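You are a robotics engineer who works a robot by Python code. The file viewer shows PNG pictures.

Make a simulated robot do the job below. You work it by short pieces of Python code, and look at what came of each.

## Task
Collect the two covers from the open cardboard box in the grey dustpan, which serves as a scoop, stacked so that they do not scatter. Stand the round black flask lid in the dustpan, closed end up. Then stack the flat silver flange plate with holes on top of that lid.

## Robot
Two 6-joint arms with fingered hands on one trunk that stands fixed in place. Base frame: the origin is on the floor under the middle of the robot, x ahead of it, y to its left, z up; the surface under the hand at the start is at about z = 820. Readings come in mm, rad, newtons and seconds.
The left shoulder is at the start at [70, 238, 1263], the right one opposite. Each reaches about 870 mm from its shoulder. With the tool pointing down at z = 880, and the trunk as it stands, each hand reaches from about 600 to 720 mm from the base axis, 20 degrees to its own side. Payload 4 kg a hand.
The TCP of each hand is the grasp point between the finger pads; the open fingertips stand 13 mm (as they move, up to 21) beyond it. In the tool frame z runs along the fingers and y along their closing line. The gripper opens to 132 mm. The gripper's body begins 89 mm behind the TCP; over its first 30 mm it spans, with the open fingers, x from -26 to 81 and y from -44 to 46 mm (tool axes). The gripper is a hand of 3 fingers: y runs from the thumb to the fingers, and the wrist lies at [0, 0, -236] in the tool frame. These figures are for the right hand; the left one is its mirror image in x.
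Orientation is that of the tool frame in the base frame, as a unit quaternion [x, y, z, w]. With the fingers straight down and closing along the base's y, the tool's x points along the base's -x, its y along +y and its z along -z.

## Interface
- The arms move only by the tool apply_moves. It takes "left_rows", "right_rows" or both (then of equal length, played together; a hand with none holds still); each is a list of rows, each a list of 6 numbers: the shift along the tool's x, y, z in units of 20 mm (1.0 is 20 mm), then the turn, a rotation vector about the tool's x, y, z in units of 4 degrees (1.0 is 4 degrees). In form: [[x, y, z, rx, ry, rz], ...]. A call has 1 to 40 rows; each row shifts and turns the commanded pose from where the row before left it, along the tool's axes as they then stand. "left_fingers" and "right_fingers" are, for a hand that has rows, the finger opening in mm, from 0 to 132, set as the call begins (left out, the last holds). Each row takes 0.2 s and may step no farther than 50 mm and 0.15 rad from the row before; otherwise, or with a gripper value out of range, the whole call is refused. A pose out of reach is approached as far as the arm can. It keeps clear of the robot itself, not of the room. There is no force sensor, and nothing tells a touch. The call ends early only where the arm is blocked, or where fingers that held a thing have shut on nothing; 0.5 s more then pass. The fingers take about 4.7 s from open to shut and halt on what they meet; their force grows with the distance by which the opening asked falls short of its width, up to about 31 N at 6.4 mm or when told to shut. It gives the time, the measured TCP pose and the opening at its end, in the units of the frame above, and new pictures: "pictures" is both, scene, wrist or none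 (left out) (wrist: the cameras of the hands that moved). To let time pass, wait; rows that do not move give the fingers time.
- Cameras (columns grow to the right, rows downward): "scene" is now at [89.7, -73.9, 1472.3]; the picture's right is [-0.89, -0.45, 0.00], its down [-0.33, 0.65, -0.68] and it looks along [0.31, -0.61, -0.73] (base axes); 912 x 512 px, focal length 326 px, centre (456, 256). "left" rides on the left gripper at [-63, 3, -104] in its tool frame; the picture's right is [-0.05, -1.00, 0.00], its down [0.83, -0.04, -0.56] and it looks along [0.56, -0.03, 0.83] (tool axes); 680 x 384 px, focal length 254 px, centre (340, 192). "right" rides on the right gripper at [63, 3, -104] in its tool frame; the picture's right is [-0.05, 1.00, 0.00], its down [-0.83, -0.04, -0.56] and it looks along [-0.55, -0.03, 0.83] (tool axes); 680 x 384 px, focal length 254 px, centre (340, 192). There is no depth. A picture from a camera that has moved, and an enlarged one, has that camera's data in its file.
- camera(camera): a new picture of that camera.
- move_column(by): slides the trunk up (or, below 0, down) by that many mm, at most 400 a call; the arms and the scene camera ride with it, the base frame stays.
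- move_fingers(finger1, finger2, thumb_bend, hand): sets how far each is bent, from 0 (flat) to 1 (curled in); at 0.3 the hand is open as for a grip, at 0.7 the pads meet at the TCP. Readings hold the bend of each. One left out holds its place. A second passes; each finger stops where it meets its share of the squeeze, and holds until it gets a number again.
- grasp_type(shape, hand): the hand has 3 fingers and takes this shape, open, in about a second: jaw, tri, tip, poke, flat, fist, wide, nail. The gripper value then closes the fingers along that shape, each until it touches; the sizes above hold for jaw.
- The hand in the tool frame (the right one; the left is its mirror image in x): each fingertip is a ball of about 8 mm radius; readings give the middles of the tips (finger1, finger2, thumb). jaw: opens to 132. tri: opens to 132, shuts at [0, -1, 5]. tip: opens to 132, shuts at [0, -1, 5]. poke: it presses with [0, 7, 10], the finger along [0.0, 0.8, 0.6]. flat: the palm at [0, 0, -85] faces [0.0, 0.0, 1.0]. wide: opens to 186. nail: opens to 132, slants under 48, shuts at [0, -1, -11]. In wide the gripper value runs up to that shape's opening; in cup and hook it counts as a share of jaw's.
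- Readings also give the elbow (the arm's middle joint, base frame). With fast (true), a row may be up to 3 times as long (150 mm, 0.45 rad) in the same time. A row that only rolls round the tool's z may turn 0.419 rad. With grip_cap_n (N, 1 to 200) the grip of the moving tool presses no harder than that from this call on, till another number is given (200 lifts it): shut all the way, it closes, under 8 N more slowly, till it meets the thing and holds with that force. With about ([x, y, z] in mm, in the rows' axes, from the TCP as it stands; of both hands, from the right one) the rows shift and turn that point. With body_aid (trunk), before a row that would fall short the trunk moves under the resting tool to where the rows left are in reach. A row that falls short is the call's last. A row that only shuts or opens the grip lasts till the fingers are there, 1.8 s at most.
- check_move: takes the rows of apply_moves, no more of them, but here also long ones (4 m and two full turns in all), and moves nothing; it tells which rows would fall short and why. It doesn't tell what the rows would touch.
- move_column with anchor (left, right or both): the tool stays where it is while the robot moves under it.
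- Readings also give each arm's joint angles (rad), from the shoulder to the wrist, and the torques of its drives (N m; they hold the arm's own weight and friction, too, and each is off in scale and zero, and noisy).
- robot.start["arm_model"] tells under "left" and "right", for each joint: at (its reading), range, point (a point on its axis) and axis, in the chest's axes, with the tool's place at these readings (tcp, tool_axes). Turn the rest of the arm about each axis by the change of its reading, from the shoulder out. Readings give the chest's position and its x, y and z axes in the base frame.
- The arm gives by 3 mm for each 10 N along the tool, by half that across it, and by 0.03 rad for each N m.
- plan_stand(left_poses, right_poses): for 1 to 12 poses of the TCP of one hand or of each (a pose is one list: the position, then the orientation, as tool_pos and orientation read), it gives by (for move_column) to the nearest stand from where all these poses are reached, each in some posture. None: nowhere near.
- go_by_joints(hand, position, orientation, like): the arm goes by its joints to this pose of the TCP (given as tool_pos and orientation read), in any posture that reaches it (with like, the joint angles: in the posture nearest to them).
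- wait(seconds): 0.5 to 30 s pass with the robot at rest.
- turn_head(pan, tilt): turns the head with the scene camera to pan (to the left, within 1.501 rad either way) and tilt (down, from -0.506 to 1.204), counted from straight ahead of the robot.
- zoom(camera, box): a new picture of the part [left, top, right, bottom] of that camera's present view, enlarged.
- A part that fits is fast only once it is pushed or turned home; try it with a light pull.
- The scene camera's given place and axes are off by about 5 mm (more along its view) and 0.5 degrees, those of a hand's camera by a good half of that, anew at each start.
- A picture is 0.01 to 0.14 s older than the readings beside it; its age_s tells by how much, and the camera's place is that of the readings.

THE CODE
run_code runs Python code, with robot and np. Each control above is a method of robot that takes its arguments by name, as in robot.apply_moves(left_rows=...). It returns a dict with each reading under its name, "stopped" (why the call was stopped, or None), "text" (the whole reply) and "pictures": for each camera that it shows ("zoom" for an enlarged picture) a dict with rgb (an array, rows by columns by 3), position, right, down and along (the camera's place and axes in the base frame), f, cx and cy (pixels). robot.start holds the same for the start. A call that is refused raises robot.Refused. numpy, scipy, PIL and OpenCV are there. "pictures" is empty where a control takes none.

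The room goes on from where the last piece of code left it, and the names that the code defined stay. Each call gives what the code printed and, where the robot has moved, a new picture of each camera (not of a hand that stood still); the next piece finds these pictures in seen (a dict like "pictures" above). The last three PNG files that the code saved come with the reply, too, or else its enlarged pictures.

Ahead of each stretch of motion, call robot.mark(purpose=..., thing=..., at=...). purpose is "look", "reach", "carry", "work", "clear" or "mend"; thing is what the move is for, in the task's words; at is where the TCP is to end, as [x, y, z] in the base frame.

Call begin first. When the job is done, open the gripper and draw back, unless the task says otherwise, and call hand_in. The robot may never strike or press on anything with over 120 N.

Request:
begin()

```text
The code runs in /workdir/runs/start0.
time: 0.0
left_tool_pos: [410.5, 361.4, 1091.2]
left_orientation: [0.0, 1.0, 0.0, 0.0]
left_gripper_width: 131.8
left_shape: jaw
left_bend: [0.3, 0.3, 0.3]
left_fingertips: [[-12.2, 73.6, 5.3], [12.1, 74.3, 5.4], [-0.2, -75.3, 5.1]]
left_joint angles: [-0.218, 2.409, 0.0, 2.107, 2.238, -0.979, 1.995]
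left_joint torques: [8.02, 7.86, -0.98, -3.43, 0.14, -0.07, 0.01]
left_elbow: [148.7, 451.4, 1489.5]
right_tool_pos: [386.0, -397.5, 1093.1]
right_orientation: [-0.001, 1.0, 0.0, 0.0]
right_gripper_width: 131.7
right_shape: jaw
right_bend: [0.3, 0.3, 0.3]
right_fingertips: [[11.8, 74.2, 5.0], [-11.7, 73.9, 5.1], [0.3, -74.9, 3.7]]
right_joint angles: [-0.016, 1.993, 0.0, 2.138, -1.216, 1.333, 2.1]
right_joint torques: [4.39, 10.88, -0.69, -2.62, 0.02, 0.05, -0.14]
right_elbow: [101.6, -531.2, 1395.1]
trunk travel left (down, up): [-708.0, 232.0]
chest position: [1.9, -0.7, 1262.5]
chest axes: [[1.0, -0.0002, -0.0018], [0.0002, 1.0, 0.0002], [0.0018, -0.0002, 1.0]]
head pan, tilt: [-1.103, 0.815]
at 0 s; pictures: scene, right, left
```

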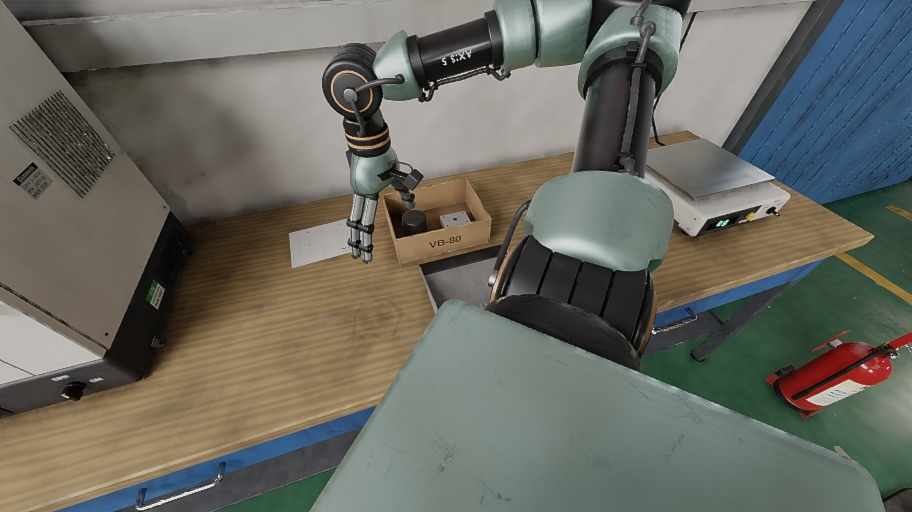

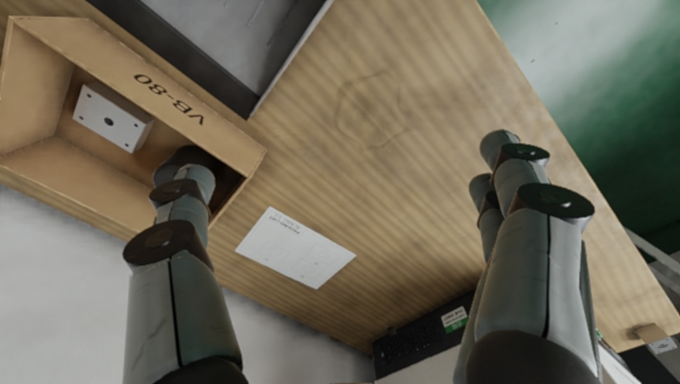

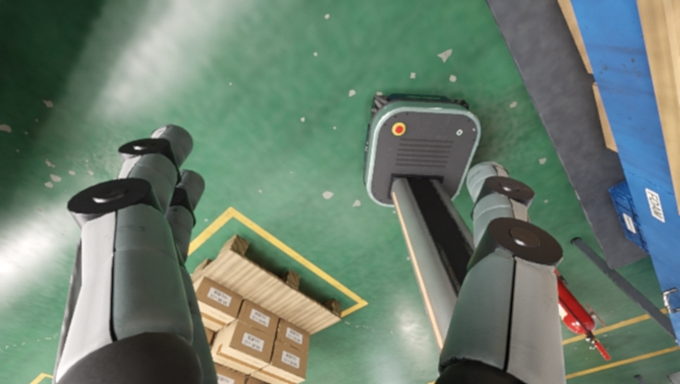

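```python
from PIL import Image
s=robot.start
print(s.keys())
print(s['arm_model'])
for k,v in s['pictures'].items():
    print(k,{a:b for a,b in v.items() if a!='rgb'})
z=robot.zoom(camera='scene',box=[370,165,522,275])
zs1=z['pictures']['zoom']
print({a:b for a,b in zs1.items() if a!='rgb'}, zs1['rgb'].shape)
z=robot.zoom(camera='scene',box=[400,230,552,330])
zs2=z['pictures']['zoom']
z=robot.zoom(camera='right',box=[0,0,340,240])
zr1=z['pictures']['zoom']
```

```text
dict_keys(['stopped', 'text', 'time', 'left_tool_pos', 'left_orientation', 'left_gripper_width', 'left_shape', 'left_bend', 'left_fingertips', 'left_joint angles', 'left_joint torques', 'left_elbow', 'right_tool_pos', 'right_orientation', 'right_gripper_width', 'right_shape', 'right_bend', 'right_fingertips', 'right_joint angles', 'right_joint torques', 'right_elbow', 'trunk travel left (down, up)', 'chest position', 'chest axes', 'head pan, tilt', 'pictures', 'arm_model'])
{'left': {'at': [-0.21782, 2.4089, 0.0, 2.10644, 2.23699, -0.98, 1.99439], 'range': [[-1.15192, 2.96706], [-0.40143, 2.56563], [0.0, 0.0], [0.03491, 2.51327], [-2.86234, 2.86234], [-2.00713, 2.00713], [-3.00197, 3.00197]], 'point': [[67.7, 168.2, 0.5], [67.7, 238.0, 0.5], [83.0, 302.3, 70.3], [148.0, 452.4, 226.8], [243.6, 435.2, 186.2], [406.4, 361.9, 67.1], [406.5, 361.9, 12.1]], 'axis': [[0.0, -1.0, 0.0002], [0.9767, -0.0001, -0.2144], [0.0, 0.0, 0.0], [-0.1434, 0.7432, -0.6535], [-0.7586, 0.3415, 0.5549], [-0.411, -0.9116, -0.0009], [-0.0028, 0.0003, 1.0]], 'slides': [False, False, False, False, False, False, False], 'tcp': [407.0, 361.9, -169.2], 'tool_axes': [[-1.0, 0.0, -0.0028], [0.0, 1.0, -0.0003], [0.0028, -0.0003, -1.0]]}, 'right': {'at': [-0.01641, 1.99334, 0.0, 2.13803, -1.21702, 1.33378, 2.09911], 'range': [[-1.15192, 2.96706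], [-0.40143, 2.56563], [0.0, 0.0], [0.03491, 2.51327], [-2.86234, 2.86234], [-2.00713, 2.00713], [-3.00197, 3.00197]], 'point': [[67.7, -167.6, 0.6], [67.7, -237.4, 0.6], [68.3, -325.1, 40.1], [99.6, -529.7, 131.7], [200.6, -503.2, 118.3], [380.8, -398.1, 68.4], [380.9, -398.1, 13.4]], 'axis': [[0.0, -1.0, 0.0002], [-0.9999, 0.0, 0.0146], [0.0, 0.0, 0.0], [0.0133, 0.4103, 0.9118], [0.84, 0.49, -0.2328], [-0.5042, 0.8636, -0.0013], [0.0025, -0.0001, -1.0]], 'slides': [False, False, False, False, False, False, False], 'tcp': [381.4, -398.1, -168.0], 'tool_axes': [[-1.0, -0.0002, -0.0025], [-0.0002, 1.0, -0.0001], [0.0025, -0.0001, -1.0]]}}
scene {'position': array([  89.7,  -73.9, 1472.3]), 'right': array([-0.8927, -0.4507,  0.0015]), 'down': array([-0.3294,  0.6502, -0.6846]), 'along': array([ 0.3076, -0.6116, -0.7289]), 'f': 325.7, 'cx': 456.0, 'cy': 256.0, 'age_s': 0.036}
right {'position': array([ 322.5, -394.9, 1196.4]), 'right': array([5.240e-02, 9.986e-01, 1.000e-04]), 'down': array([ 0.8312, -0.0437,  0.5541]), 'along': array([ 0.5534, -0.0289, -0.8324]), 'f': 253.8, 'cx': 340.0, 'cy': 192.0, 'age_s': 0.043}
left {'position': array([ 473.1,  364.7, 1196.5]), 'right': array([ 0.0512, -0.9987,  0.0021]), 'down': array([-0.8302, -0.0413,  0.556 ]), 'along': array([-0.5551, -0.0302, -0.8312]), 'f': 253.8, 'cx': 340.0, 'cy': 192.0, 'age_s': 0.027}
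{'position': array([  89.7,  -73.9, 1472.3]), 'right': array([-0.8927, -0.4507,  0.0015]), 'down': array([-0.3294,  0.6502, -0.6846]), 'along': array([ 0.3076, -0.6116, -0.7289]), 'f': 1516.1, 'cx': 502.5, 'cy': 423.6, 'age_s': 0.036} (512, 912, 3)
at 0 s; pictures: 002_zoom.png, 003_zoom.png, 004_zoom.png
```

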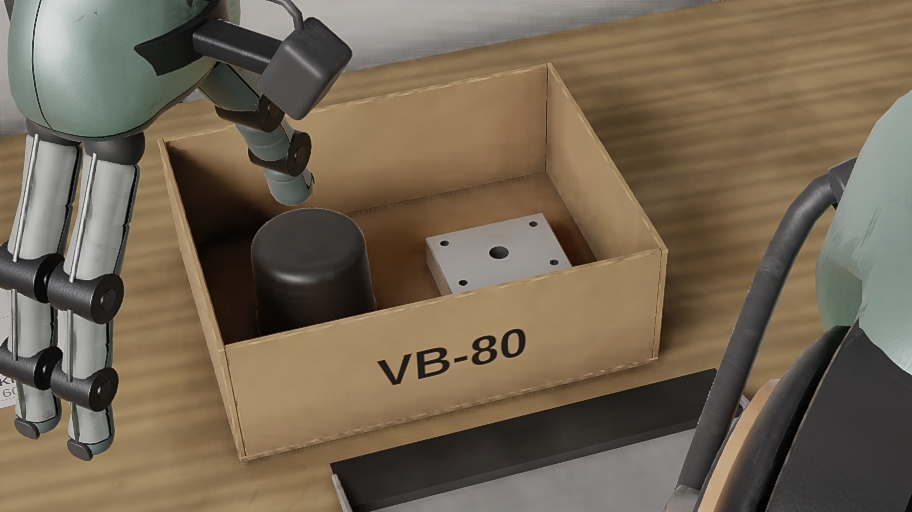

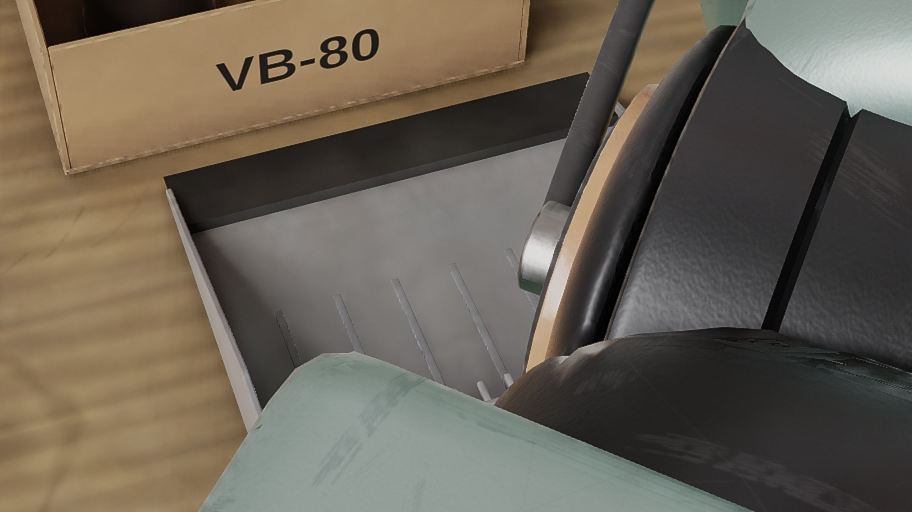

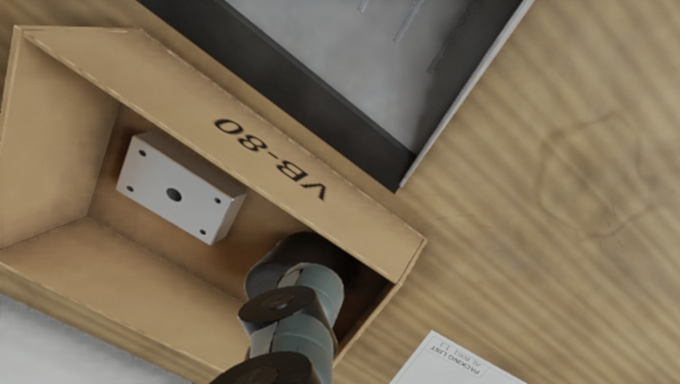

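```python
from scipy.spatial.transform import Rotation as Rot
np.set_printoptions(precision=1,suppress=True,linewidth=150)
def ray(p,u,v):
    d=np.array(p['along'])+np.array(p['right'])*(u-p['cx'])/p['f']+np.array(p['down'])*(v-p['cy'])/p['f']
    return np.array(p['position'],float),d/np.linalg.norm(d)
def onz(p,u,v,z):
    o,d=ray(p,u,v); return o+d*(z-o[2])/d[2]
def tri(*obs):
    A=np.zeros((3,3));b=np.zeros(3);R=[ray(*o) for o in obs]
    for o,d in R:
        M=np.eye(3)-np.outer(d,d);A+=M;b+=M@o
    x=np.linalg.solve(A,b)
    return x,[round(float(np.linalg.norm(np.cross(x-o,d))),1) for o,d in R]
def proj(p,X):
    X=np.asarray(X,float)-p['position']
    w=X@p['along']
    return np.stack([p['cx']+p['f']*(X@p['right'])/w,p['cy']+p['f']*(X@p['down'])/w],-1)
print('plate hole',tri((zs1,499,253),(zr1,174,194)))
for a,b in [((444,243),(202.5,232)),((533,224),(130,189)),((554,262.5),(142.5,153)),((463,282.5),(218,200.5))]:
    print('hole',tri((zs1,*a),(zr1,*b)))
for a,b in [((426,238),(210,245)),((542,213),(116.5,189))]:
    print('plate corner',tri((zs1,*a),(zr1,*b)))
for n,a,b in [('box top near R',(666,249),(15,27)),('box top near L',(224,346),(399,285)),('box bot near L',(243,461),(427,239)),('box bot near R',(658,358),(140,29)),('pan lip L',(331,464),(396,193))]:
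    print(n,tri((zs1,*a),(zr1,*b)))
for n,a in [('box far L',(160,140)),('far R',(551,64))]:
    print(n,onz(zs1,*a,910))
z=robot.zoom(camera='scene',box=[392,196,482,246]);zs3=z['pictures']['zoom']
z=robot.zoom(camera='right',box=[50,70,230,190]);zr2=z['pictures']['zoom']
z=robot.zoom(camera='right',box=[100,0,340,135]);zr3=z['pictures']['zoom']
```

```text
plate hole (array([ 415.7, -714.1,  859.3]), [2.0, 2.0])
hole (array([ 449. , -704.4,  862.5]), [1.7, 1.7])
hole (array([ 411.1, -753.3,  855. ]), [2.1, 2.1])
hole (array([ 382.8, -724.3,  856.1]), [2.3, 2.3])
hole (array([ 422.2, -677.9,  861.4]), [2.1, 2.1])
plate corner (array([ 461.8, -704.5,  861.7]), [1.6, 1.6])
plate corner (array([ 410.6, -765.3,  855. ]), [2.5, 2.5])
box top near R (array([ 301.8, -696.8,  917.9]), [2.7, 2.7])
box top near L (array([ 473.1, -513.8,  929. ]), [1.0, 1.0])
box bot near L (array([ 476.6, -515.8,  836. ]), [1.2, 1.2])
box bot near R (array([ 300.8, -697.2,  832.4]), [3.4, 3.4])
pan lip L (array([ 429.8, -533.4,  839.1]), [1.6, 1.6])
box far L [ 623.7 -664.5  910. ]
far R [ 444.2 -848.4  910. ]
at 0 s; pictures: 005_zoom.png, 006_zoom.png, 007_zoom.png
```

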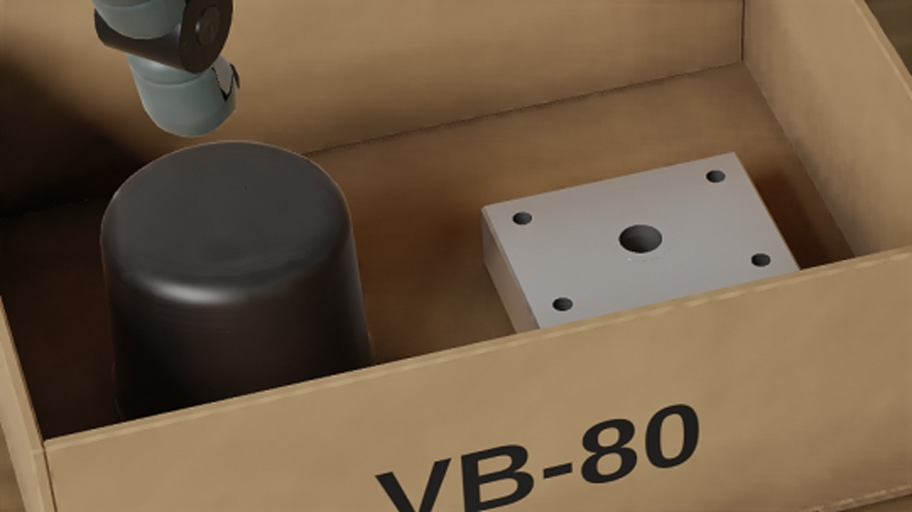

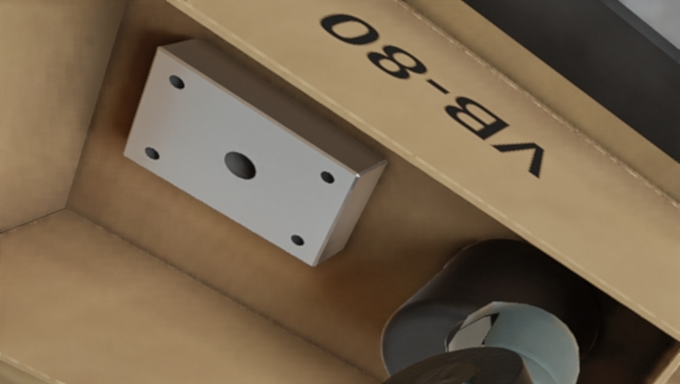

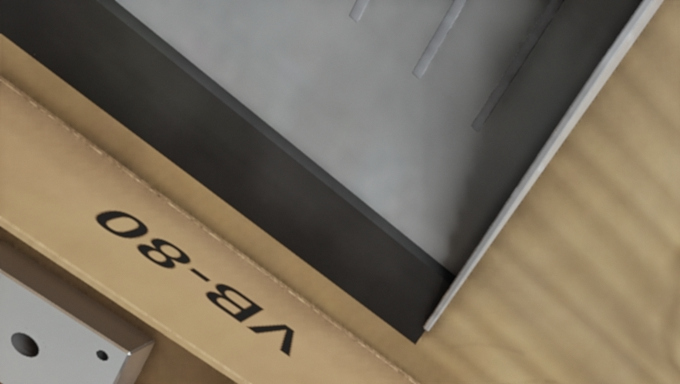

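```python
S0=s['pictures']['scene'];R0=s['pictures']['right']
for zt in (815,820,825,830,835):
  print(zt)
  for n,a,b in [('box bot near L',(243,461),(427,239)),('box bot near R',(658,358),(140,29)),('pan lip L',(331,464),(396,193))]:
    print('  ',n,onz(zs1,*a,zt),onz(zr1,*b,zt))
  for n,a,b in [('paper',(289.5,233),(317,289)),('paper',(292,267.5),(356,255))]:
    print('  ',n,onz(S0,*a,zt),onz(R0,*b,zt))
z=robot.zoom(camera='scene',box=[270,200,422,290]);zs4=z['pictures']['zoom']
z=robot.zoom(camera='right',box=[200,180,413,300]);zr4=z['pictures']['zoom']
z=robot.zoom(camera='scene',box=[300,130,460,290]);zs5=z['pictures']['zoom']
```

```text
815
   box bot near L [ 488.2 -530.6  815. ] [ 486.8 -522.4  815. ]
   box bot near R [ 306.2 -718.8  815. ] [ 301.  -707.2  815. ]
   pan lip L [ 441.3 -551.8  815. ] [ 438.5 -541.8  815. ]
   paper [ 849.2 -486.   815. ] [ 854.9 -478.5  815. ]
   paper [ 739.7 -389.3  815. ] [ 741.3 -382.2  815. ]
820
   box bot near L [ 485.1 -527.2  820. ] [ 484.6 -520.7  820. ]
   box bot near R [ 304.6 -713.9  820. ] [ 301.3 -703.1  820. ]
   pan lip L [ 438.7 -548.1  820. ] [ 436.9 -539.9  820. ]
   paper [ 843.4 -482.8  820. ] [ 847.9 -477.4  820. ]
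   paper [ 734.8 -386.9  820. ] [ 735.8 -382.3  820. ]
825
   box bot near L [ 482.1 -523.7  825. ] [ 482.5 -519.   825. ]
   box bot near R [ 302.9 -709.   825. ] [ 301.6 -699.   825. ]
   pan lip L [ 436.  -544.5  825. ] [ 435.4 -537.9  825. ]
   paper [ 837.6 -479.7  825. ] [ 840.9 -476.3  825. ]
   paper [ 729.8 -384.5  825. ] [ 730.3 -382.5  825. ]
830
   box bot near L [ 479.1 -520.2  830. ] [ 480.3 -517.4  830. ]
   box bot near R [ 301.3 -704.1  830. ] [ 301.9 -694.9  830. ]
   pan lip L [ 433.3 -540.8  830. ] [ 433.9 -536.   830. ]
   paper [ 831.8 -476.6  830. ] [ 833.9 -475.2  830. ]
   paper [ 724.9 -382.1  830. ] [ 724.9 -382.7  830. ]
835
   box bot near L [ 476.  -516.8  835. ] [ 478.2 -515.7  835. ]
   box bot near R [ 299.6 -699.2  835. ] [ 302.1 -690.8  835. ]
   pan lip L [ 430.6 -537.2  835. ] [ 432.4 -534.1  835. ]
   paper [ 826.1 -473.4  835. ] [ 827.  -474.2  835. ]
   paper [ 719.9 -379.7  835. ] [ 719.4 -382.8  835. ]
at 0 s; pictures: 008_zoom.png, 009_zoom.png, 010_zoom.png
```

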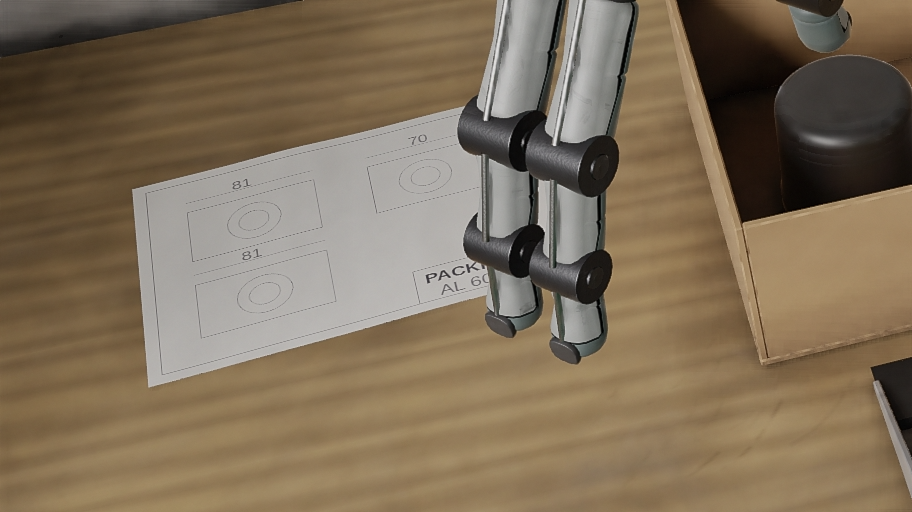

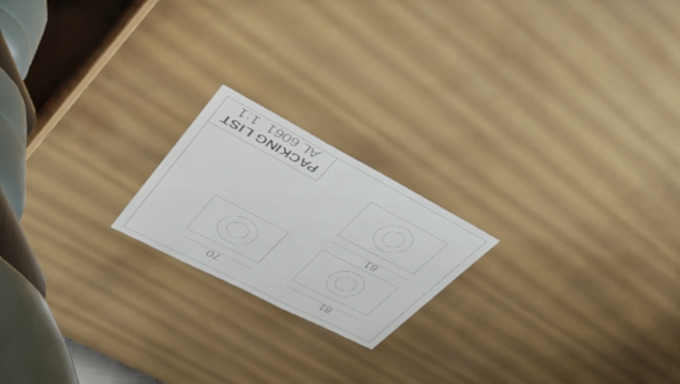

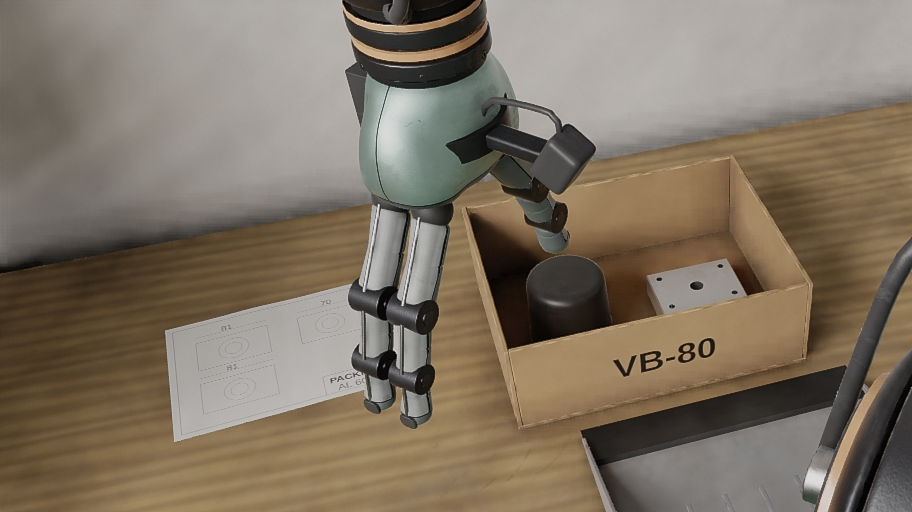

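```python
from scipy.optimize import least_squares
AM=s['arm_model']['right']
def fk(q,chest=np.array([1.9,-0.7,1262.5]),full=False):
    R=np.eye(3);t=np.zeros(3);pts=[]
    for i in range(7):
        a=np.array(AM['axis'][i]);p=np.array(AM['point'][i])
        pts.append(R@p+t+chest)
        if np.linalg.norm(a)<.5: continue
        Ri=Rot.from_rotvec(a/np.linalg.norm(a)*(q[i]-AM['at'][i])).as_matrix()
        t=R@(p-Ri@p)+t;R=R@Ri
    P=R@np.array(AM['tcp'])+t+chest;O=R@np.array(AM['tool_axes']).T
    return (P,O,pts) if full else (P,O)
idx=[0,1,3,4,5,6]
def ik(P,O,q0,chest=np.array([1.9,-0.7,1262.5])):
    rg=np.array(AM['range'])[idx]
    def f(x):
        q=np.zeros(7);q[idx]=x;p,o=fk(q,chest)
        return np.r_[p-P,200*Rot.from_matrix(o@O.T).as_rotvec()]
    r=least_squares(f,np.clip(np.array(q0)[idx],rg[:,0]+1e-4,rg[:,1]-1e-4),bounds=(rg[:,0],rg[:,1]))
    q=np.zeros(7);q[idx]=r.x
    return q,np.linalg.norm(r.fun)
D0=np.diag([-1.,1,-1])
def down(yaw): return Rot.from_euler('z',yaw,degrees=True).as_matrix()@D0
U=np.array([-0.709,-0.705,0]);V=np.array([0.705,-0.709,0]);B0=np.array([483,-520,0.])
def uv(P): 
    P=np.array(P);return np.array([(P-B0)@U,(P-B0)@V,P[2]])
for zt in (885,895,905): print('lid top',onz(zs3,226,218,zt),uv(onz(zs3,226,218,zt)))
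for zt in (845,850,855):
    c=[onz(zr2,*a,zt) for a in [(158,46),(124,154),(313,266),(358,175)]]
    print(zt,[uv(x) for x in c])
for n,a in [('lip L',(164,177)),('lip R',(587,72)),('lip in L',(195,233)),('lip in R',(563,139)),('rib1',(280,311)),('rib2',(337,295)),('rib3',(396,279)),('rib4',(454,264)),('rib5',(511,249)),('rib3 e',(441,383)),('rib4 e',(505,375))]:
    print(n,onz(zs2,*a,830),uv(onz(zs2,*a,830)))
q0=s['right_joint angles']
for name,P in [('above lid',[495,-622,1000]),('lid',[495,-622,875]),('above plate',[418,-720,1000]),('plate',[418,-720,843]),('pan hi',[290,-560,1000]),('pan',[290,-560,875])]:
    for yaw in (45,0,-45,-135):
        q,e=ik(np.array(P,float),down(yaw),q0)
        print(name,yaw,np.round(q,2).tolist(),round(e,1),fk(q,full=True)[2][3])
```

```text
lid top [ 507.8 -646.4  885. ] [ 71.5 107.1 885. ]
lid top [ 500.7 -636.6  895. ] [ 69.7  95.1 895. ]
lid top [ 493.6 -626.9  905. ] [ 67.8  83.2 905. ]
845 [array([228.1,  70.8, 845. ]), array([227.8, 130. , 845. ]), array([149.1, 130.4, 845. ]), array([149. ,  71.2, 845. ])]
850 [array([225.2,  66.9, 850. ]), array([224.9, 125.2, 850. ]), array([147.3, 125.6, 850. ]), array([147.2,  67.3, 850. ])]
855 [array([222.3,  63. , 855. ]), array([222. , 120.5, 855. ]), array([145.5, 120.9, 855. ]), array([145.4,  63.4, 855. ])]
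lip L [ 434.  -540.9  830. ] [ 49.5 -19.7 830. ]
lip R [ 267.5 -711.5  830. ] [287.8 -16.2 830. ]
lip in L [ 400.6 -515.8  830. ] [ 55.4 -61.1 830. ]
lip in R [ 260.4 -658.9  830. ] [255.7 -58.4 830. ]
rib1 [ 339.5 -492.2  830. ] [  82.2 -120.9  830. ]
rib2 [ 319.5 -513.2  830. ] [ 111.2 -120.1  830. ]
rib3 [ 298.2 -534.9  830. ] [ 141.5 -119.7  830. ]
rib4 [ 276.8 -556.3  830. ] [ 171.7 -119.6  830. ]
rib5 [ 255.5 -577.7  830. ] [ 202.  -119.4  830. ]
rib3 e [ 253.1 -489.4  830. ] [ 141.4 -183.8  830. ]
rib4 e [ 228.4 -506.9  830. ] [ 171.3 -188.8  830. ]
above lid 45 [-0.86, 2.24, 0.0, 1.1, -0.62, 1.06, 0.36] 0.0 [ 240.6 -488.9 1370.3]
above lid 0 [-0.86, 2.24, 0.0, 1.1, -0.63, 1.06, 1.15] 0.0 [ 240.5 -488.9 1370.3]
above lid -45 [-0.86, 2.24, 0.0, 1.1, -0.63, 1.06, 1.94] 0.0 [ 240.5 -488.9 1370.4]
above lid -135 [-1.15, 2.28, 0.0, 0.69, -0.2, 1.29, 3.0] 55.5 [ 271.4 -482.3 1320.6]
lid 45 [0.59, 0.81, 0.0, 0.95, -2.49, 1.69, 0.35] 0.0 [ 216.7 -471.2 1096.8]
lid 0 [0.59, 0.81, 0.0, 0.95, -2.49, 1.69, 1.13] 0.0 [ 216.7 -471.2 1096.8]
lid -45 [0.59, 0.81, 0.0, 0.95, -2.49, 1.69, 1.92] 0.0 [ 216.7 -471.2 1096.8]
lid -135 [-1.15, 2.17, 0.0, 1.06, -0.21, 0.76, 3.0] 51.2 [ 246.2 -503.2 1309.3]
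above plate 45 [-0.79, 2.01, 0.0, 0.93, -0.76, 1.17, 0.16] 0.0 [ 187.8 -527.9 1338.6]
above plate 0 [-0.79, 2.01, 0.0, 0.93, -0.77, 1.17, 0.94] 0.0 [ 187.7 -527.9 1338.7]
above plate -45 [-0.79, 2.01, 0.0, 0.93, -0.77, 1.17, 1.73] 0.0 [ 187.7 -527.9 1338.7]
above plate -135 [-1.15, 2.12, 0.0, 0.56, -0.33, 1.33, 3.0] 24.6 [ 234.8 -511.4 1304.2]
plate 45 [0.57, 0.95, 0.0, 0.64, -2.38, 1.5, 0.07] 0.0 [ 194.8 -499.4 1122.8]
plate 0 [0.57, 0.95, 0.0, 0.64, -2.38, 1.5, 0.86] 0.0 [ 194.7 -499.5 1122.8]
plate -45 [0.57, 0.95, 0.0, 0.64, -2.38, 1.5, 1.64] 0.0 [ 194.6 -499.5 1122.8]
plate -135 [1.06, 0.89, 0.0, 0.03, -2.74, 1.33, 2.99] 9.6 [ 261.1 -486.6 1190.9]
pan hi 45 [-0.13, 1.57, 0.0, 1.66, -1.55, 1.75, 0.87] 80.8 [  99.3 -558.6 1259.3]
pan hi 0 [-0.13, 1.57, 0.0, 1.66, -1.55, 1.75, 1.66] 80.8 [  99.3 -558.6 1259.3]
pan hi -45 [-0.13, 1.57, 0.0, 1.66, -1.55, 1.75, 2.45] 80.8 [  99.3 -558.6 1259.3]
pan hi -135 [-0.75, 1.88, 0.0, 1.03, -0.67, 1.51, 3.0] 138.1 [ 158.4 -543.3 1314.2]
pan 45 [-0.53, 1.57, 0.0, 1.66, -1.6, 1.25, 0.88] 54.5 [  95.5 -558.6 1248. ]
pan 0 [-0.53, 1.57, 0.0, 1.66, -1.6, 1.25, 1.66] 54.5 [  95.5 -558.6 1248. ]
pan -45 [-0.53, 1.57, 0.0, 1.66, -1.6, 1.25, 2.45] 54.5 [  95.5 -558.6 1248. ]
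pan -135 [-1.06, 1.87, 0.0, 1.2, -0.5, 1.0, 3.0] 101.7 [ 165.9 -544.7 1282.5]
at 0 s; pictures: none, as the robot has not moved
```

```python
def xy(u,v,z): 
    P=B0+u*U+v*V;P[2]=z;return P
def ori(yaw,tilt=0):  # tilt>0: wrist leans to tool -x
    return down(yaw)@Rot.from_euler('y',tilt,degrees=True).as_matrix()
qU=[-0.8,2.2,0,1.2,-0.7,1.1,0.4];qD=[0.4,0.85,0,1.1,-2.4,1.7,0.4]
def ch(h): return np.array([1.9,-0.7,1262.5+h])
def feas(P,O,h,br):
    q,e=ik(P,O,qU if br=='U' else qD,ch(h))
    ok=e<1 and ((q[1]>1.571)==(br=='U'))
    return ok,q
poses=[('lid hi',xy(69,90,985)),('lid',xy(69,90,872)),('wall',xy(110,-40,985)),('pan lid',xy(140,-110,872)),('pan top',xy(140,-110,915)),('pan hi',xy(140,-110,965)),('plate hi',xy(187,98,955)),('plate',xy(187,98,838))]
for tilt in (0,15,30):
  for br in 'UD':
    print('tilt',tilt,br)
    for n,P in poses:
        L=[h for h in range(-200,233,20) if feas(P,ori(45,tilt),h,br)[0]]
        print('   ',n,L)
```

```text
tilt 0 U
    lid hi [-200, -180, -160, -140, -120, -100, -80, -60, -40, -20, 0, 20, 40, 60]
    lid [-200, -180, -160, -140, -120, -100, -80, -60]
    wall [-200, 120, 140, 160, 180]
    pan lid [100, 120]
    pan top [160]
    pan hi [200]
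    plate hi [-200, -180, -160, -140, -120, -100, -80, -60, -40, -20, 0, 20]
    plate [-200, -180, -160, -140, -120, -100, -80]
tilt 0 D
    lid hi [-40, -20, 0, 20, 40, 60, 80, 100, 120, 140, 160, 180, 200, 220]
    lid [-140, -120, -100, -80, -60, -40, -20, 0, 20, 40, 60, 80, 100]
    wall [120, 140, 160, 180, 200, 220]
    pan lid [100, 120, 140, 160, 180, 200, 220]
    pan top [140, 160, 180, 200, 220]
    pan hi [200, 220]
    plate hi [-100, -80, -60, -40, -20, 0, 20, 40, 60, 80, 100, 120, 140, 160]
    plate [-200, -180, -160, -140, -120, -100, -80, -60, -40, -20, 0, 20, 40]
tilt 15 U
    lid hi [-200, -180, -160, -140, -120, -100, -80, -60, -40, -20, 0, 20]
    lid [-200, -180, -160, -140, -120, -100, -80]
    wall [-200, -180, -160, -140, -120, -100, -80, -60, -40, -20, 0, 20, 40, 60, 80, 100, 120, 140, 160]
    pan lid [40, 60, 80]
    pan top [80, 100, 120]
    pan hi [140, 160, 180]
    plate hi [-200, -180, -160, -140, -120, -100, -80, -60, -40, -20, 0, 20]
    plate [-200, -180, -160, -140, -120, -100]
tilt 15 D
    lid hi []
    lid []
    wall [-60, -40, -20, 0, 20, 40, 60, 80, 100, 120, 140, 160, 180, 200, 220]
    pan lid [40, 60, 80, 100, 120, 140, 160, 180, 200, 220]
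    pan top [80, 100, 120, 140, 160, 180, 200, 220]
    pan hi [140, 160, 180, 200, 220]
    plate hi [-60, -40, -20, 0, 20, 40, 60, 80, 100, 120, 140, 160]
    plate [-180, -160, -140, -120, -100, -80, -60, -40, -20, 0, 20, 40]
tilt 30 U
    lid hi [-200, -180, -160, -140, -120, -100, -80, -60, -40, -20]
    lid [-200, -180, -160, -140]
    wall [-200, -180, -160, -140, -120, -100, -80, -60, -40, -20, 0, 20, 40, 60, 80, 100, 120]
    pan lid [-100, -80, -60, -40, -20, 0, 20, 40]
    pan top [-60, -40, -20, 0, 20, 40, 60, 80]
    pan hi [0, 20, 40, 60, 80, 100, 120, 140]
    plate hi [-200, -180, -160, -140, -120, -100, -80, -60, -40, -20]
    plate [-200, -180, -160, -140]
tilt 30 D
    lid hi []
    lid []
    wall []
    pan lid [-100, -80, 40, 60, 80, 100, 120]
    pan top [-60, -40, 80, 100, 120, 140, 160]
    pan hi [0, 20, 120, 140, 160, 180, 200, 220]
    plate hi []
    plate []
at 0 s; pictures: none, as the robot has not moved
```

```python
for z in (990,1005,1020):
    ok,q=feas(xy(69,92,z),ori(45),0,'D');print(z,ok,np.round(q,2).tolist())
ok,q1=feas(xy(69,92,1000),ori(45),0,'D')
for t in np.linspace(0,1,11):
    q=np.array(q0)*(1-t)+q1*t
    P,O,pts=fk(q,full=True);print(round(t,1),P,uv(P),np.round(O[:,2],2).tolist(),pts[3])
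def quat(O): return Rot.from_matrix(O).as_quat().tolist()
for n,P in poses:
    r=robot.plan_stand(right_poses=[P.tolist()+quat(ori(45))]);print(n,r['text'][:300])
```

```text
990 True [0.77, 0.88, 0.0, 1.01, -2.51, 1.93, 0.33]
1005 True [0.8, 0.89, 0.0, 1.02, -2.52, 1.96, 0.33]
1020 True [0.83, 0.89, 0.0, 1.02, -2.53, 1.99, 0.33]
0.0 [ 383.4 -398.5 1094.6] [ -15.1 -156.4 1094.6] [0.0, 0.0, -1.0] [ 101.4 -530.4 1394.1]
0.1 [ 421.1 -444.6 1114.3] [  -9.3  -97.1 1114.3] [0.13, -0.03, -0.99] [  93.  -543.2 1363.2]
0.2 [ 448.1 -492.9 1130.4] [   5.7  -43.8 1130.4] [0.22, -0.07, -0.97] [  89.9 -552.2 1330.7]
0.3 [ 465.5 -540.7 1139.7] [  27.     2.3 1139.7] [0.28, -0.11, -0.95] [  92.3 -557.3 1297.9]
0.4 [ 475.2 -584.6 1139.8] [  51.1   40.4 1139.8] [0.31, -0.14, -0.94] [ 100.2 -558.6 1265.8]
0.5 [ 479.9 -621.6 1130.2] [  73.9   69.8 1130.2] [0.31, -0.16, -0.94] [ 113.3 -555.9 1235.5]
0.6 [ 481.9 -648.9 1111.6] [  91.6   90.6 1111.6] [0.28, -0.16, -0.94] [ 131.2 -549.2 1208. ]
0.7 [ 483.8 -664.3 1086. ] [ 101.2  102.9 1086. ] [0.24, -0.15, -0.96] [ 153.2 -538.8 1184.2]
0.8 [ 486.9 -666.8 1056.5] [ 100.7  106.8 1056.5] [0.17, -0.11, -0.98] [ 178.5 -524.7 1164.8]
0.9 [ 492.  -656.3 1026.7] [  89.7  102.9 1026.7] [0.09, -0.06, -0.99] [ 206.1 -507.  1150.5]
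1.0 [ 498.9 -633.9 1000. ] [  69.   92. 1000.] [0.0, -0.0, -1.0] [ 235.2 -486.1 1141.7]
lid hi by: 0.0
lid by: -100.0
wall by: -200.0
pan lid by: 100.0
pan top by: 200.0
pan hi by: 200.0
plate hi by: 0.0
plate by: -200.0
at 0 s; pictures: scene
```

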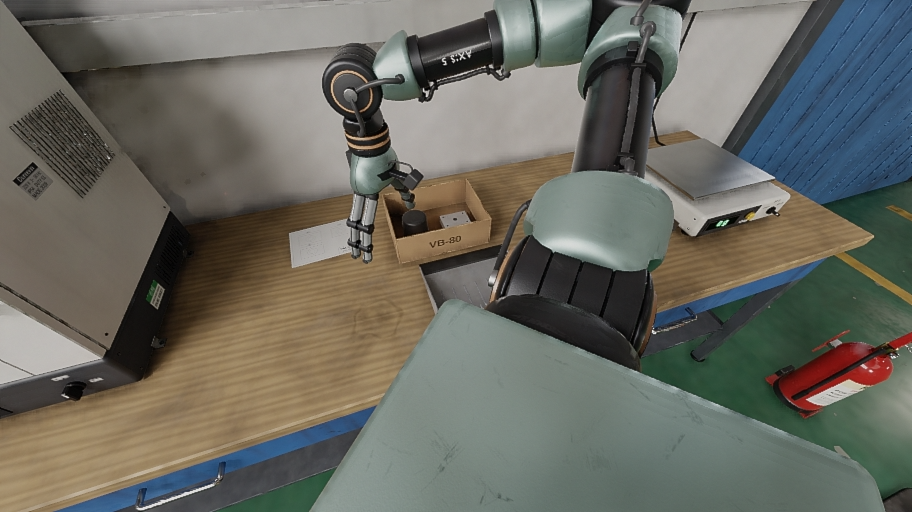

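```python
wl=[uv(onz(S0,*a,822)) for a in [(186,224),(520,163),(688,131)]];print(wl)
assert min(w[1] for w in wl)>250
robot.mark(purpose='reach',thing='round black flask lid',at=xy(69,92,875).tolist())
r=robot.go_by_joints(hand='right',position=xy(69,92,995).tolist(),orientation=quat(ori(45)),like=q1.tolist())
print(r['text'])
```

```text
[array([-578.1,  363.3,  822. ]), array([530.5, 367.1, 822. ]), array([1329.8,  379.4,  822. ])]
time: 3.2
left_tool_pos: [410.4, 361.1, 1091.7]
left_orientation: [0.0, 1.0, 0.001, -0.001]
left_gripper_width: 131.8
left_shape: jaw
left_bend: [0.3, 0.3, 0.3]
left_fingertips: [[-12.2, 73.6, 5.3], [12.1, 74.3, 5.4], [-0.2, -75.3, 5.1]]
left_joint angles: [-0.215, 2.409, 0.0, 2.108, 2.238, -0.983, 1.995]
left_joint torques: [8.09, 7.18, -1.29, -3.62, 0.15, -0.07, -0.02]
left_elbow: [150.2, 453.6, 1491.2]
right_tool_pos: [500.6, -635.3, 993.6]
right_orientation: [-0.384, 0.923, 0.002, 0.001]
right_gripper_width: 131.7
right_shape: jaw
right_bend: [0.3, 0.3, 0.3]
right_fingertips: [[11.8, 74.2, 5.0], [-11.7, 73.9, 5.1], [0.3, -74.9, 3.7]]
right_joint angles: [0.778, 0.888, 0.0, 1.021, -2.501, 1.944, 0.333]
right_joint torques: [7.86, 9.5, -0.73, 6.5, -0.09, -0.02, -0.09]
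right_elbow: [232.7, -487.0, 1136.8]
trunk travel left (down, up): [-708.0, 232.0]
chest position: [2.4, -1.1, 1262.2]
chest axes: [[1.0, 0.0, -0.0022], [0.0, 1.0, 0.0006], [0.0022, -0.0006, 1.0]]
head pan, tilt: [-1.103, 0.815]
at 3 s; pictures: scene, right
```

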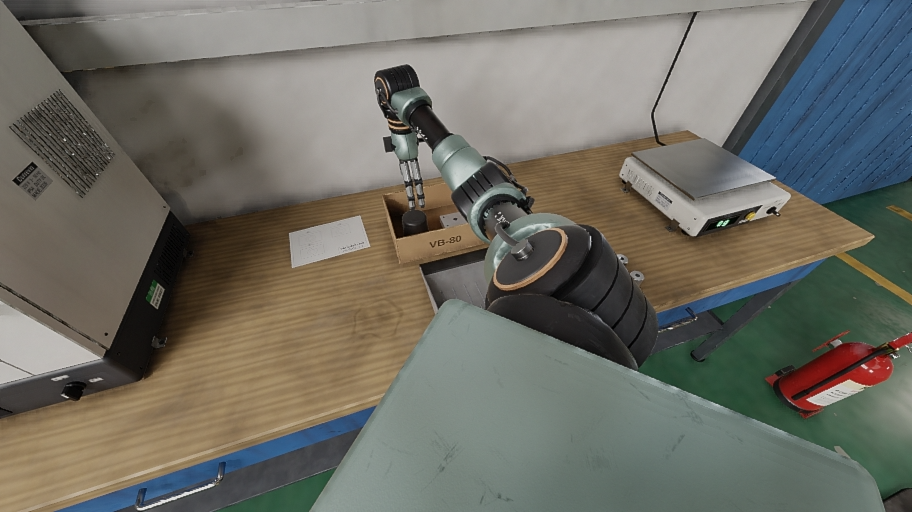

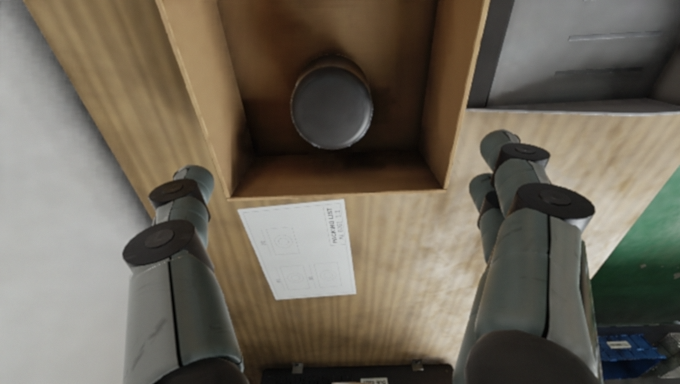

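```python
R1=seen['right'];S1=seen['scene']
a1=robot.zoom(camera='right',box=[235,48,429,158])['pictures']['zoom']
a2=robot.zoom(camera='right',box=[200,185,413,305])['pictures']['zoom']
a3=robot.zoom(camera='right',box=[440,0,680,135])['pictures']['zoom']
```

```text
at 3 s; pictures: 022_zoom.png, 023_zoom.png, 024_zoom.png
```

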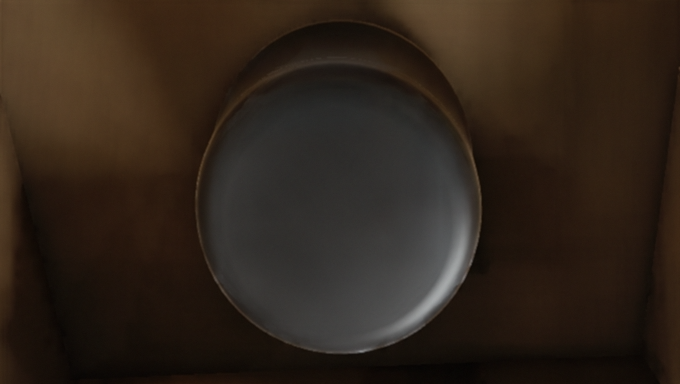

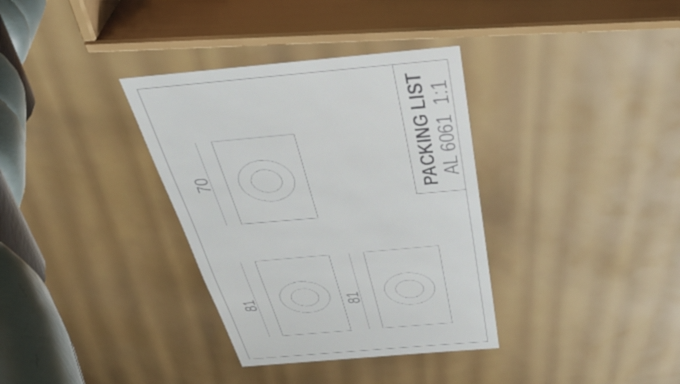

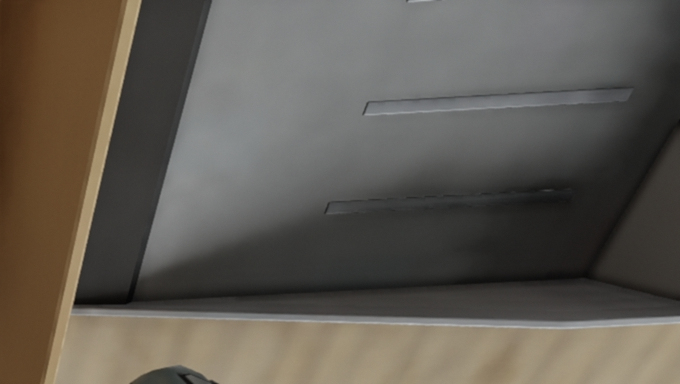

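```python
b1=robot.zoom(camera='scene',box=[560,225,712,310])['pictures']['zoom']
b2=robot.zoom(camera='scene',box=[350,170,502,256])['pictures']['zoom']
```

```text
at 3 s; pictures: 025_zoom.png, 026_zoom.png
```

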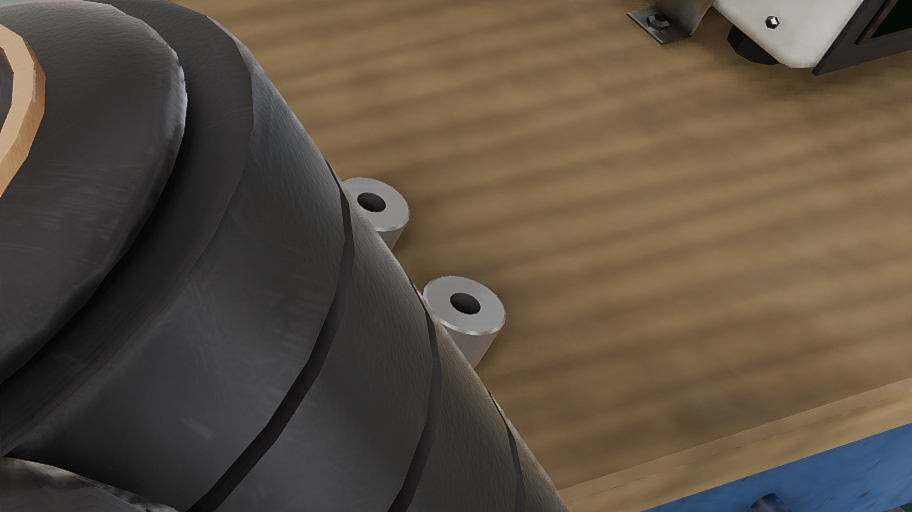

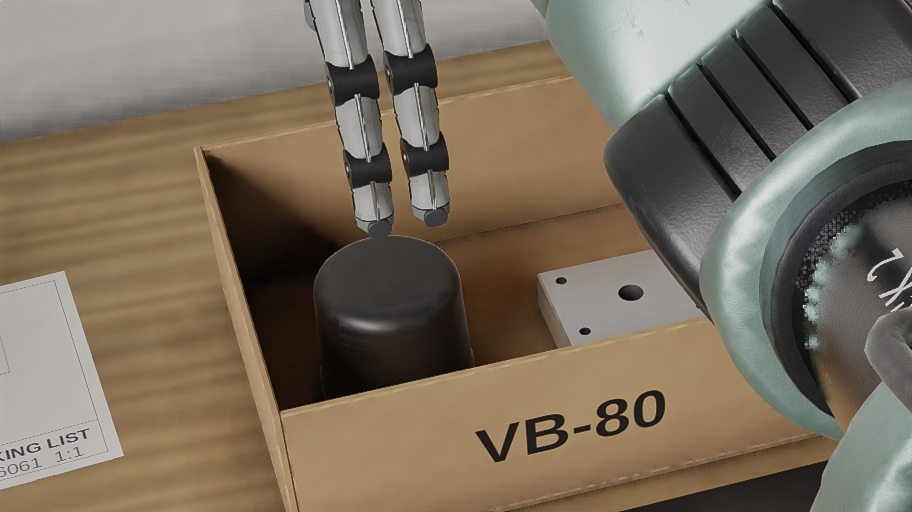

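```python
OBS={
'pNR':[('h',zr4,223,85),('h',a2,459,46),('s',b2,122,456)],
'pFR':[('h',zr4,110,226),('h',a2,119,79),('s',b2,64,271)],
'pFL':[('h',zr4,372,349),('h',a2,242,366),('s',zs4,133,189)],
'pNL':[('h',zr4,499,241),('h',a2,498,348),('s',zs4,149,387)],
'rib1':[('h',a3,327,208),('h',zr3,477,128),('s',zs2,280,311)],
'rib2':[('h',a3,365,108),('h',zr3,418,75),('s',zs2,337,295)],
'rib3':[('h',zr3,355,19),('s',zs2,396,279)],
'lipL':[('h',zr3,416,344),('s',zs2,164,177)],
'boxNL':[('h',R1,446,192),('s',b2,278,412),('h',zr1,399,285)],
'boxFL':[('h',a2,86,50),('s',b2,196,147)],
'boxNR':[('s',zs1,666,249),('h',zr1,15,27)],
'botNL':[('s',zs1,243,461),('h',zr1,427,239)],
'botNR':[('s',zs1,658,358),('h',zr1,140,29)],
'h1':[('s',zs3,522,218),('h',zr2,297,240)],
'h2':[('s',zs3,715,176),('h',zr2,152,153)],
'h3':[('s',zs3,761,260),('h',zr2,177,82)],
'h4':[('s',zs3,562,304),('h',zr2,328,177)],
'h0':[('s',zs3,641,239),('h',zr2,240,165)],
}
SAME=[['pNR','pFR','pFL','pNL','botNL','botNR'],['rib1','rib2','rib3'],['h0','h1','h2','h3','h4'],['boxNL','boxFL','boxNR']]
def corr(p,c):
    M=np.array([p['right'],p['down'],p['along']]).T
    M2=M@Rot.from_rotvec(c[3:6]).as_matrix()
    return dict(position=p['position']+M@c[:3],right=M2[:,0],down=M2[:,1],along=M2[:,2],f=p['f'],cx=p['cx'],cy=p['cy'],rgb=p.get('rgb'))
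def ba():
    names=list(OBS)
    X0=np.array([tri(*[o[1:] for o in OBS[n]])[0] for n in names])
    def f(x):
        C={'h':x[:6],'s':x[6:12]};X=x[12:].reshape(-1,3);res=[]
        for n,P in zip(names,X):
            for k,p,u,v in OBS[n]:
                sig=max(0.7,p['f']/ (254 if k=='h' else 326)*0.3)
                res+=list((proj(corr(p,C[k]),P)-[u,v])/sig)
        for g in SAME:
            zz=np.array([X[names.index(n)][2] for n in g]);res+=list((zz-zz.mean())/0.5)
        res+=list(x[:3]/2.5)+list(x[3:6]/0.004)+list(x[6:9]/[4,4,8])+list(x[9:12]/0.007)
        return np.array(res)
    r=least_squares(f,np.r_[np.zeros(12),X0.ravel()],x_scale='jac',loss='soft_l1')
    return r.x[:6],r.x[6:12],dict(zip(names,r.x[12:].reshape(-1,3))),r
CH,CS,PT,rr=ba()
print(CH[:3],np.degrees(CH[3:]).round(2).tolist(),CS[:3],np.degrees(CS[3:]).round(2).tolist(),rr.cost,np.abs(rr.fun).max())
for n in PT: print(n,PT[n],uv(PT[n]))
```

```text
[-0.7  1.5  0.2] [0.1, 0.15, -0.1] [-1.8  6.3 -6.4] [0.06, -0.08, 0.54] 6.876341832951868 1.5841919777874849
pNR [ 598.3 -538.2  821.2] [-68.9  94.2 821.2]
pFR [ 709.  -635.3  821.4] [-79.  241.1 821.4]
pFL [ 846.8 -477.4  821.4] [-288.   226.3  821.4]
pNL [ 736.1 -380.5  821.4] [-277.8   79.5  821.4]
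rib1 [ 342.1 -487.8  823.2] [  77.2 -122.1  823.2]
rib2 [ 321.1 -509.3  823.2] [ 107.3 -121.7  823.2]
rib3 [ 300.2 -530.8  823.2] [ 137.2 -121.3  823.2]
lipL [ 439.2 -541.1  820.2] [ 45.9 -15.9 820.2]
boxNL [ 485.2 -521.4  911.4] [ -0.5   2.5 911.4]
boxFL [ 624.6 -660.5  911.1] [ -1.3 199.4 911.1]
boxNR [ 303.3 -700.7  911.1] [254.8   1.5 911.1]
botNL [ 485.1 -520.   821.3] [ -1.5   1.5 821.3]
botNR [ 302.9 -702.8  821.3] [256.6   2.6 821.3]
h1 [ 457.7 -718.3  844.9] [157.7 122.8 844.9]
h2 [ 415.1 -760.5  844.9] [217.7 122.7 844.9]
h3 [ 386.8 -732.1  844.8] [217.7  82.5 844.8]
h4 [ 429.4 -689.4  844.9] [157.4  82.3 844.9]
h0 [ 422.1 -725.2  844.9] [187.8 102.6 844.9]
at 3 s; pictures: none, as the robot has not moved
```

```python
import cv2
from scipy.spatial import ConvexHull
def H(p): return corr(p,CH)
def S(p): return corr(p,CS)
th=np.linspace(0,2*np.pi,120,endpoint=False)
def lidpts(x,y,z0,h,rb,rt,fr):
    prof=[(rb,0)]+[(rt-fr+fr*np.cos(a),h-fr+fr*np.sin(a)) for a in np.linspace(0,np.pi/2,6)]
    return np.concatenate([np.c_[x+r*np.cos(th),y+r*np.sin(th),np.full(len(th),z0+z)] for r,z in prof])
def sild(cam,P,px):
    q=proj(cam,P);E=ConvexHull(q).equations
    return (np.array(px,float)@E[:,:2].T+E[:,2]).max(1)
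sil=[(H(a1),[(195,205),(482,205),(340,354),(335,19),(228,300),(445,303),(270,43),(420,48),(222,105),(464,112),(285,343),(400,338),(203,255),(475,252)]),
     (S(zs3),[(226,141),(101,240),(352,225),(120,410),(372,355),(140,165),(310,163),(110,330),(362,290)]),
     (H(zr2),[(495,239),(381,345),(400,305),(440,267),(540,245)])]
def f(x): return np.concatenate([sild(c,lidpts(x[0],x[1],824.5,*x[2:]),p)*np.linalg.norm(c['position']-[500,-635,870])/c['f'] for c,p in sil])
r=least_squares(f,[500,-635,72,36,33,6]);print(r.x,r.fun,uv([r.x[0],r.x[1],0]));LID=r.x
for n,a in [('rib2 end',(632,94)),('rib1 end',(572,195)),('floor back corner',(587,277)),('back edge',(676,125)),('lip in',(133,300)),('lip in2',(212,0)),('rib side a',(500,94)),('rib side b',(500,108))]:
    print(n,uv(onz(H(a3),*a,823)))
print([uv(onz(S(zs2),*a,821)) for a in [(164,177),(587,72)]])
print([uv(onz(H(zr2),*a,844.9)) for a in [(158,46),(124,154),(313,266),(358,175)]])
for zz in (821,823,825,827): print(uv(onz(H(zr2),388,161,zz)))
```

```text
[ 506.6 -638.9   67.5   37.4   34.9   11.7] [-0.2  0.1  0.4 -0.   0.2 -0.5 -0.3 -0.1  0.2  0.3  0.4 -0.3  0.   0.  -0.3 -0.1 -0.5 -0.4 -0.3  1.  -0.9 -0.3 -0.4 -0.6 -0.   0.4  1.2  0.7] [ 67.1 100.9   0. ]
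rib2 end [ 107.6 -207.3  823. ]
rib1 end [  77.7 -206.3  823. ]
floor back corner [  49. -229.  823.]
back edge [  97.9 -227.9  823. ]
lip in [ 47.9 -62.7 823. ]
lip in2 [138.3 -61.7 823. ]
rib side a [ 109.4 -164.1  823. ]
rib side b [ 105.4 -166.3  823. ]
[array([ 45.6, -16.6, 821. ]), array([287. , -15.9, 821. ])]
[array([227.1,  72.2, 844.9]), array([226.6, 131.3, 844.9]), array([147.8, 131.5, 844.9]), array([147.9,  72.4, 844.9])]
[148.3  74.6 821. ]
[147.6  73.2 823. ]
[147.   71.7 825. ]
[146.3  70.2 827. ]
at 3 s; pictures: none, as the robot has not moved
```

```python
st={'right_tool_pos':[500.6,-635.3,993.6],'right_orientation':[-0.384,0.923,0.002,0.001]}
from scipy.interpolate import PchipInterpolator
def mkrows(pts,O1=None):
    P=np.array(st['right_tool_pos'],float);O=Rot.from_quat(st['right_orientation']).as_matrix()
    n=len(pts);rv=np.zeros(3) if O1 is None else Rot.from_matrix(O.T@O1).as_rotvec()/n
    rows=[]
    for Q in pts:
        rows.append(list(map(float,np.r_[O.T@(Q-P)/20,np.degrees(rv)/4])));P=Q;O=O@Rot.from_rotvec(rv).as_matrix()
    return rows
def path(wps,n):
    W=np.array([st['right_tool_pos']]+[list(w) for w in wps],float)
    d=np.r_[0,np.cumsum(np.linalg.norm(np.diff(W,axis=0),axis=1))]
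    t=np.arange(1,n+1)/n;e=0.25*t+0.75*(0.5-0.5*np.cos(np.pi*t))
    return PchipInterpolator(d,W)(e*d[-1])
def show(r):
    global st;st=r
    print('stopped',r['stopped'],'t',r['time'])
    for k in ('right_tool_pos','right_orientation','right_gripper_width','right_bend','right_fingertips','right_joint angles','right_joint torques','trunk travel left (down, up)'): print(' ',k,r[k])
    print('  uv',uv(r['right_tool_pos']))
def go(wps,n,O1=None,**kw):
    rows=mkrows(path(wps,n),O1)
    r=robot.apply_moves(right_rows=rows,**kw);show(r);return r
def chk(wps,n,O1=None):
    print(robot.check_move(right_rows=mkrows(path(wps,n),O1))['text'])
W=[[506.6,-638.9,935],[506.6,-638.9,868]]
c=robot.check_move(right_rows=mkrows(path(W,9)));print(c['text'],[k for k in c])
```

```text
every row is in reach
right fingertips at the last pose, as now bent (base frame): [[444.0, -594.0, 865.0], [461.0, -577.0, 865.0], [558.0, -691.0, 866.0]] ['stopped', 'text', 'every row is in reach', 'right fingertips at the last pose, as now bent (base frame)', 'pictures']
at 3 s; pictures: scene
```

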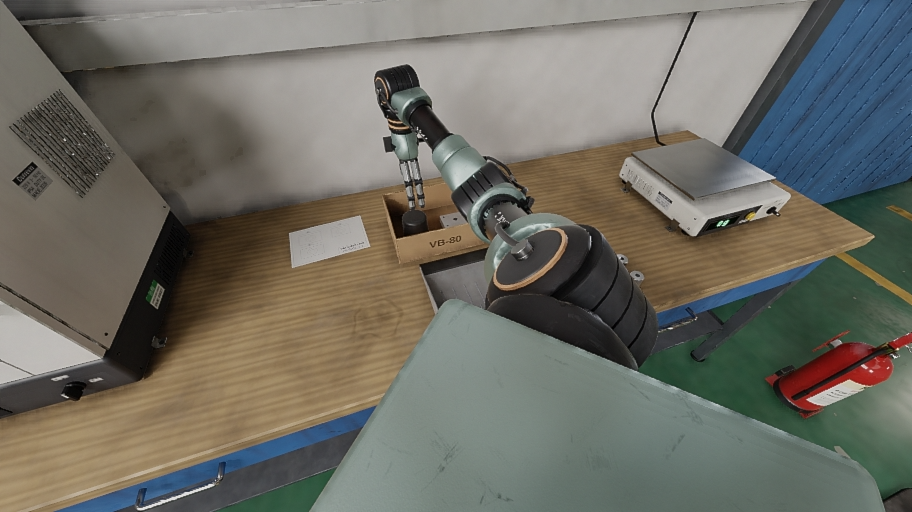

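```python
robot.mark(purpose='reach',thing='round black flask lid',at=[506.6,-638.9,868])
r=go(W,9,right_fingers=96)
```

```text
stopped None t 6.0
  right_tool_pos [505.3, -637.9, 868.5]
  right_orientation [-0.383, 0.924, 0.001, -0.001]
  right_gripper_width 92.4
  right_bend [0.41, 0.41, 0.43]
  right_fingertips [[12.2, 56.0, 4.8], [-11.9, 56.0, 5.7], [-0.5, -57.8, 3.8]]
  right_joint angles [0.691, 0.791, 0.0, 0.798, -2.559, 1.648, 0.262]
  right_joint torques [8.06, 10.72, -0.8, 6.87, 0.04, 0.12, -0.1]
  trunk travel left (down, up) [-708.0, 232.0]
  uv [ 67.3  99.3 868.5]
at 6 s; pictures: scene, right
```

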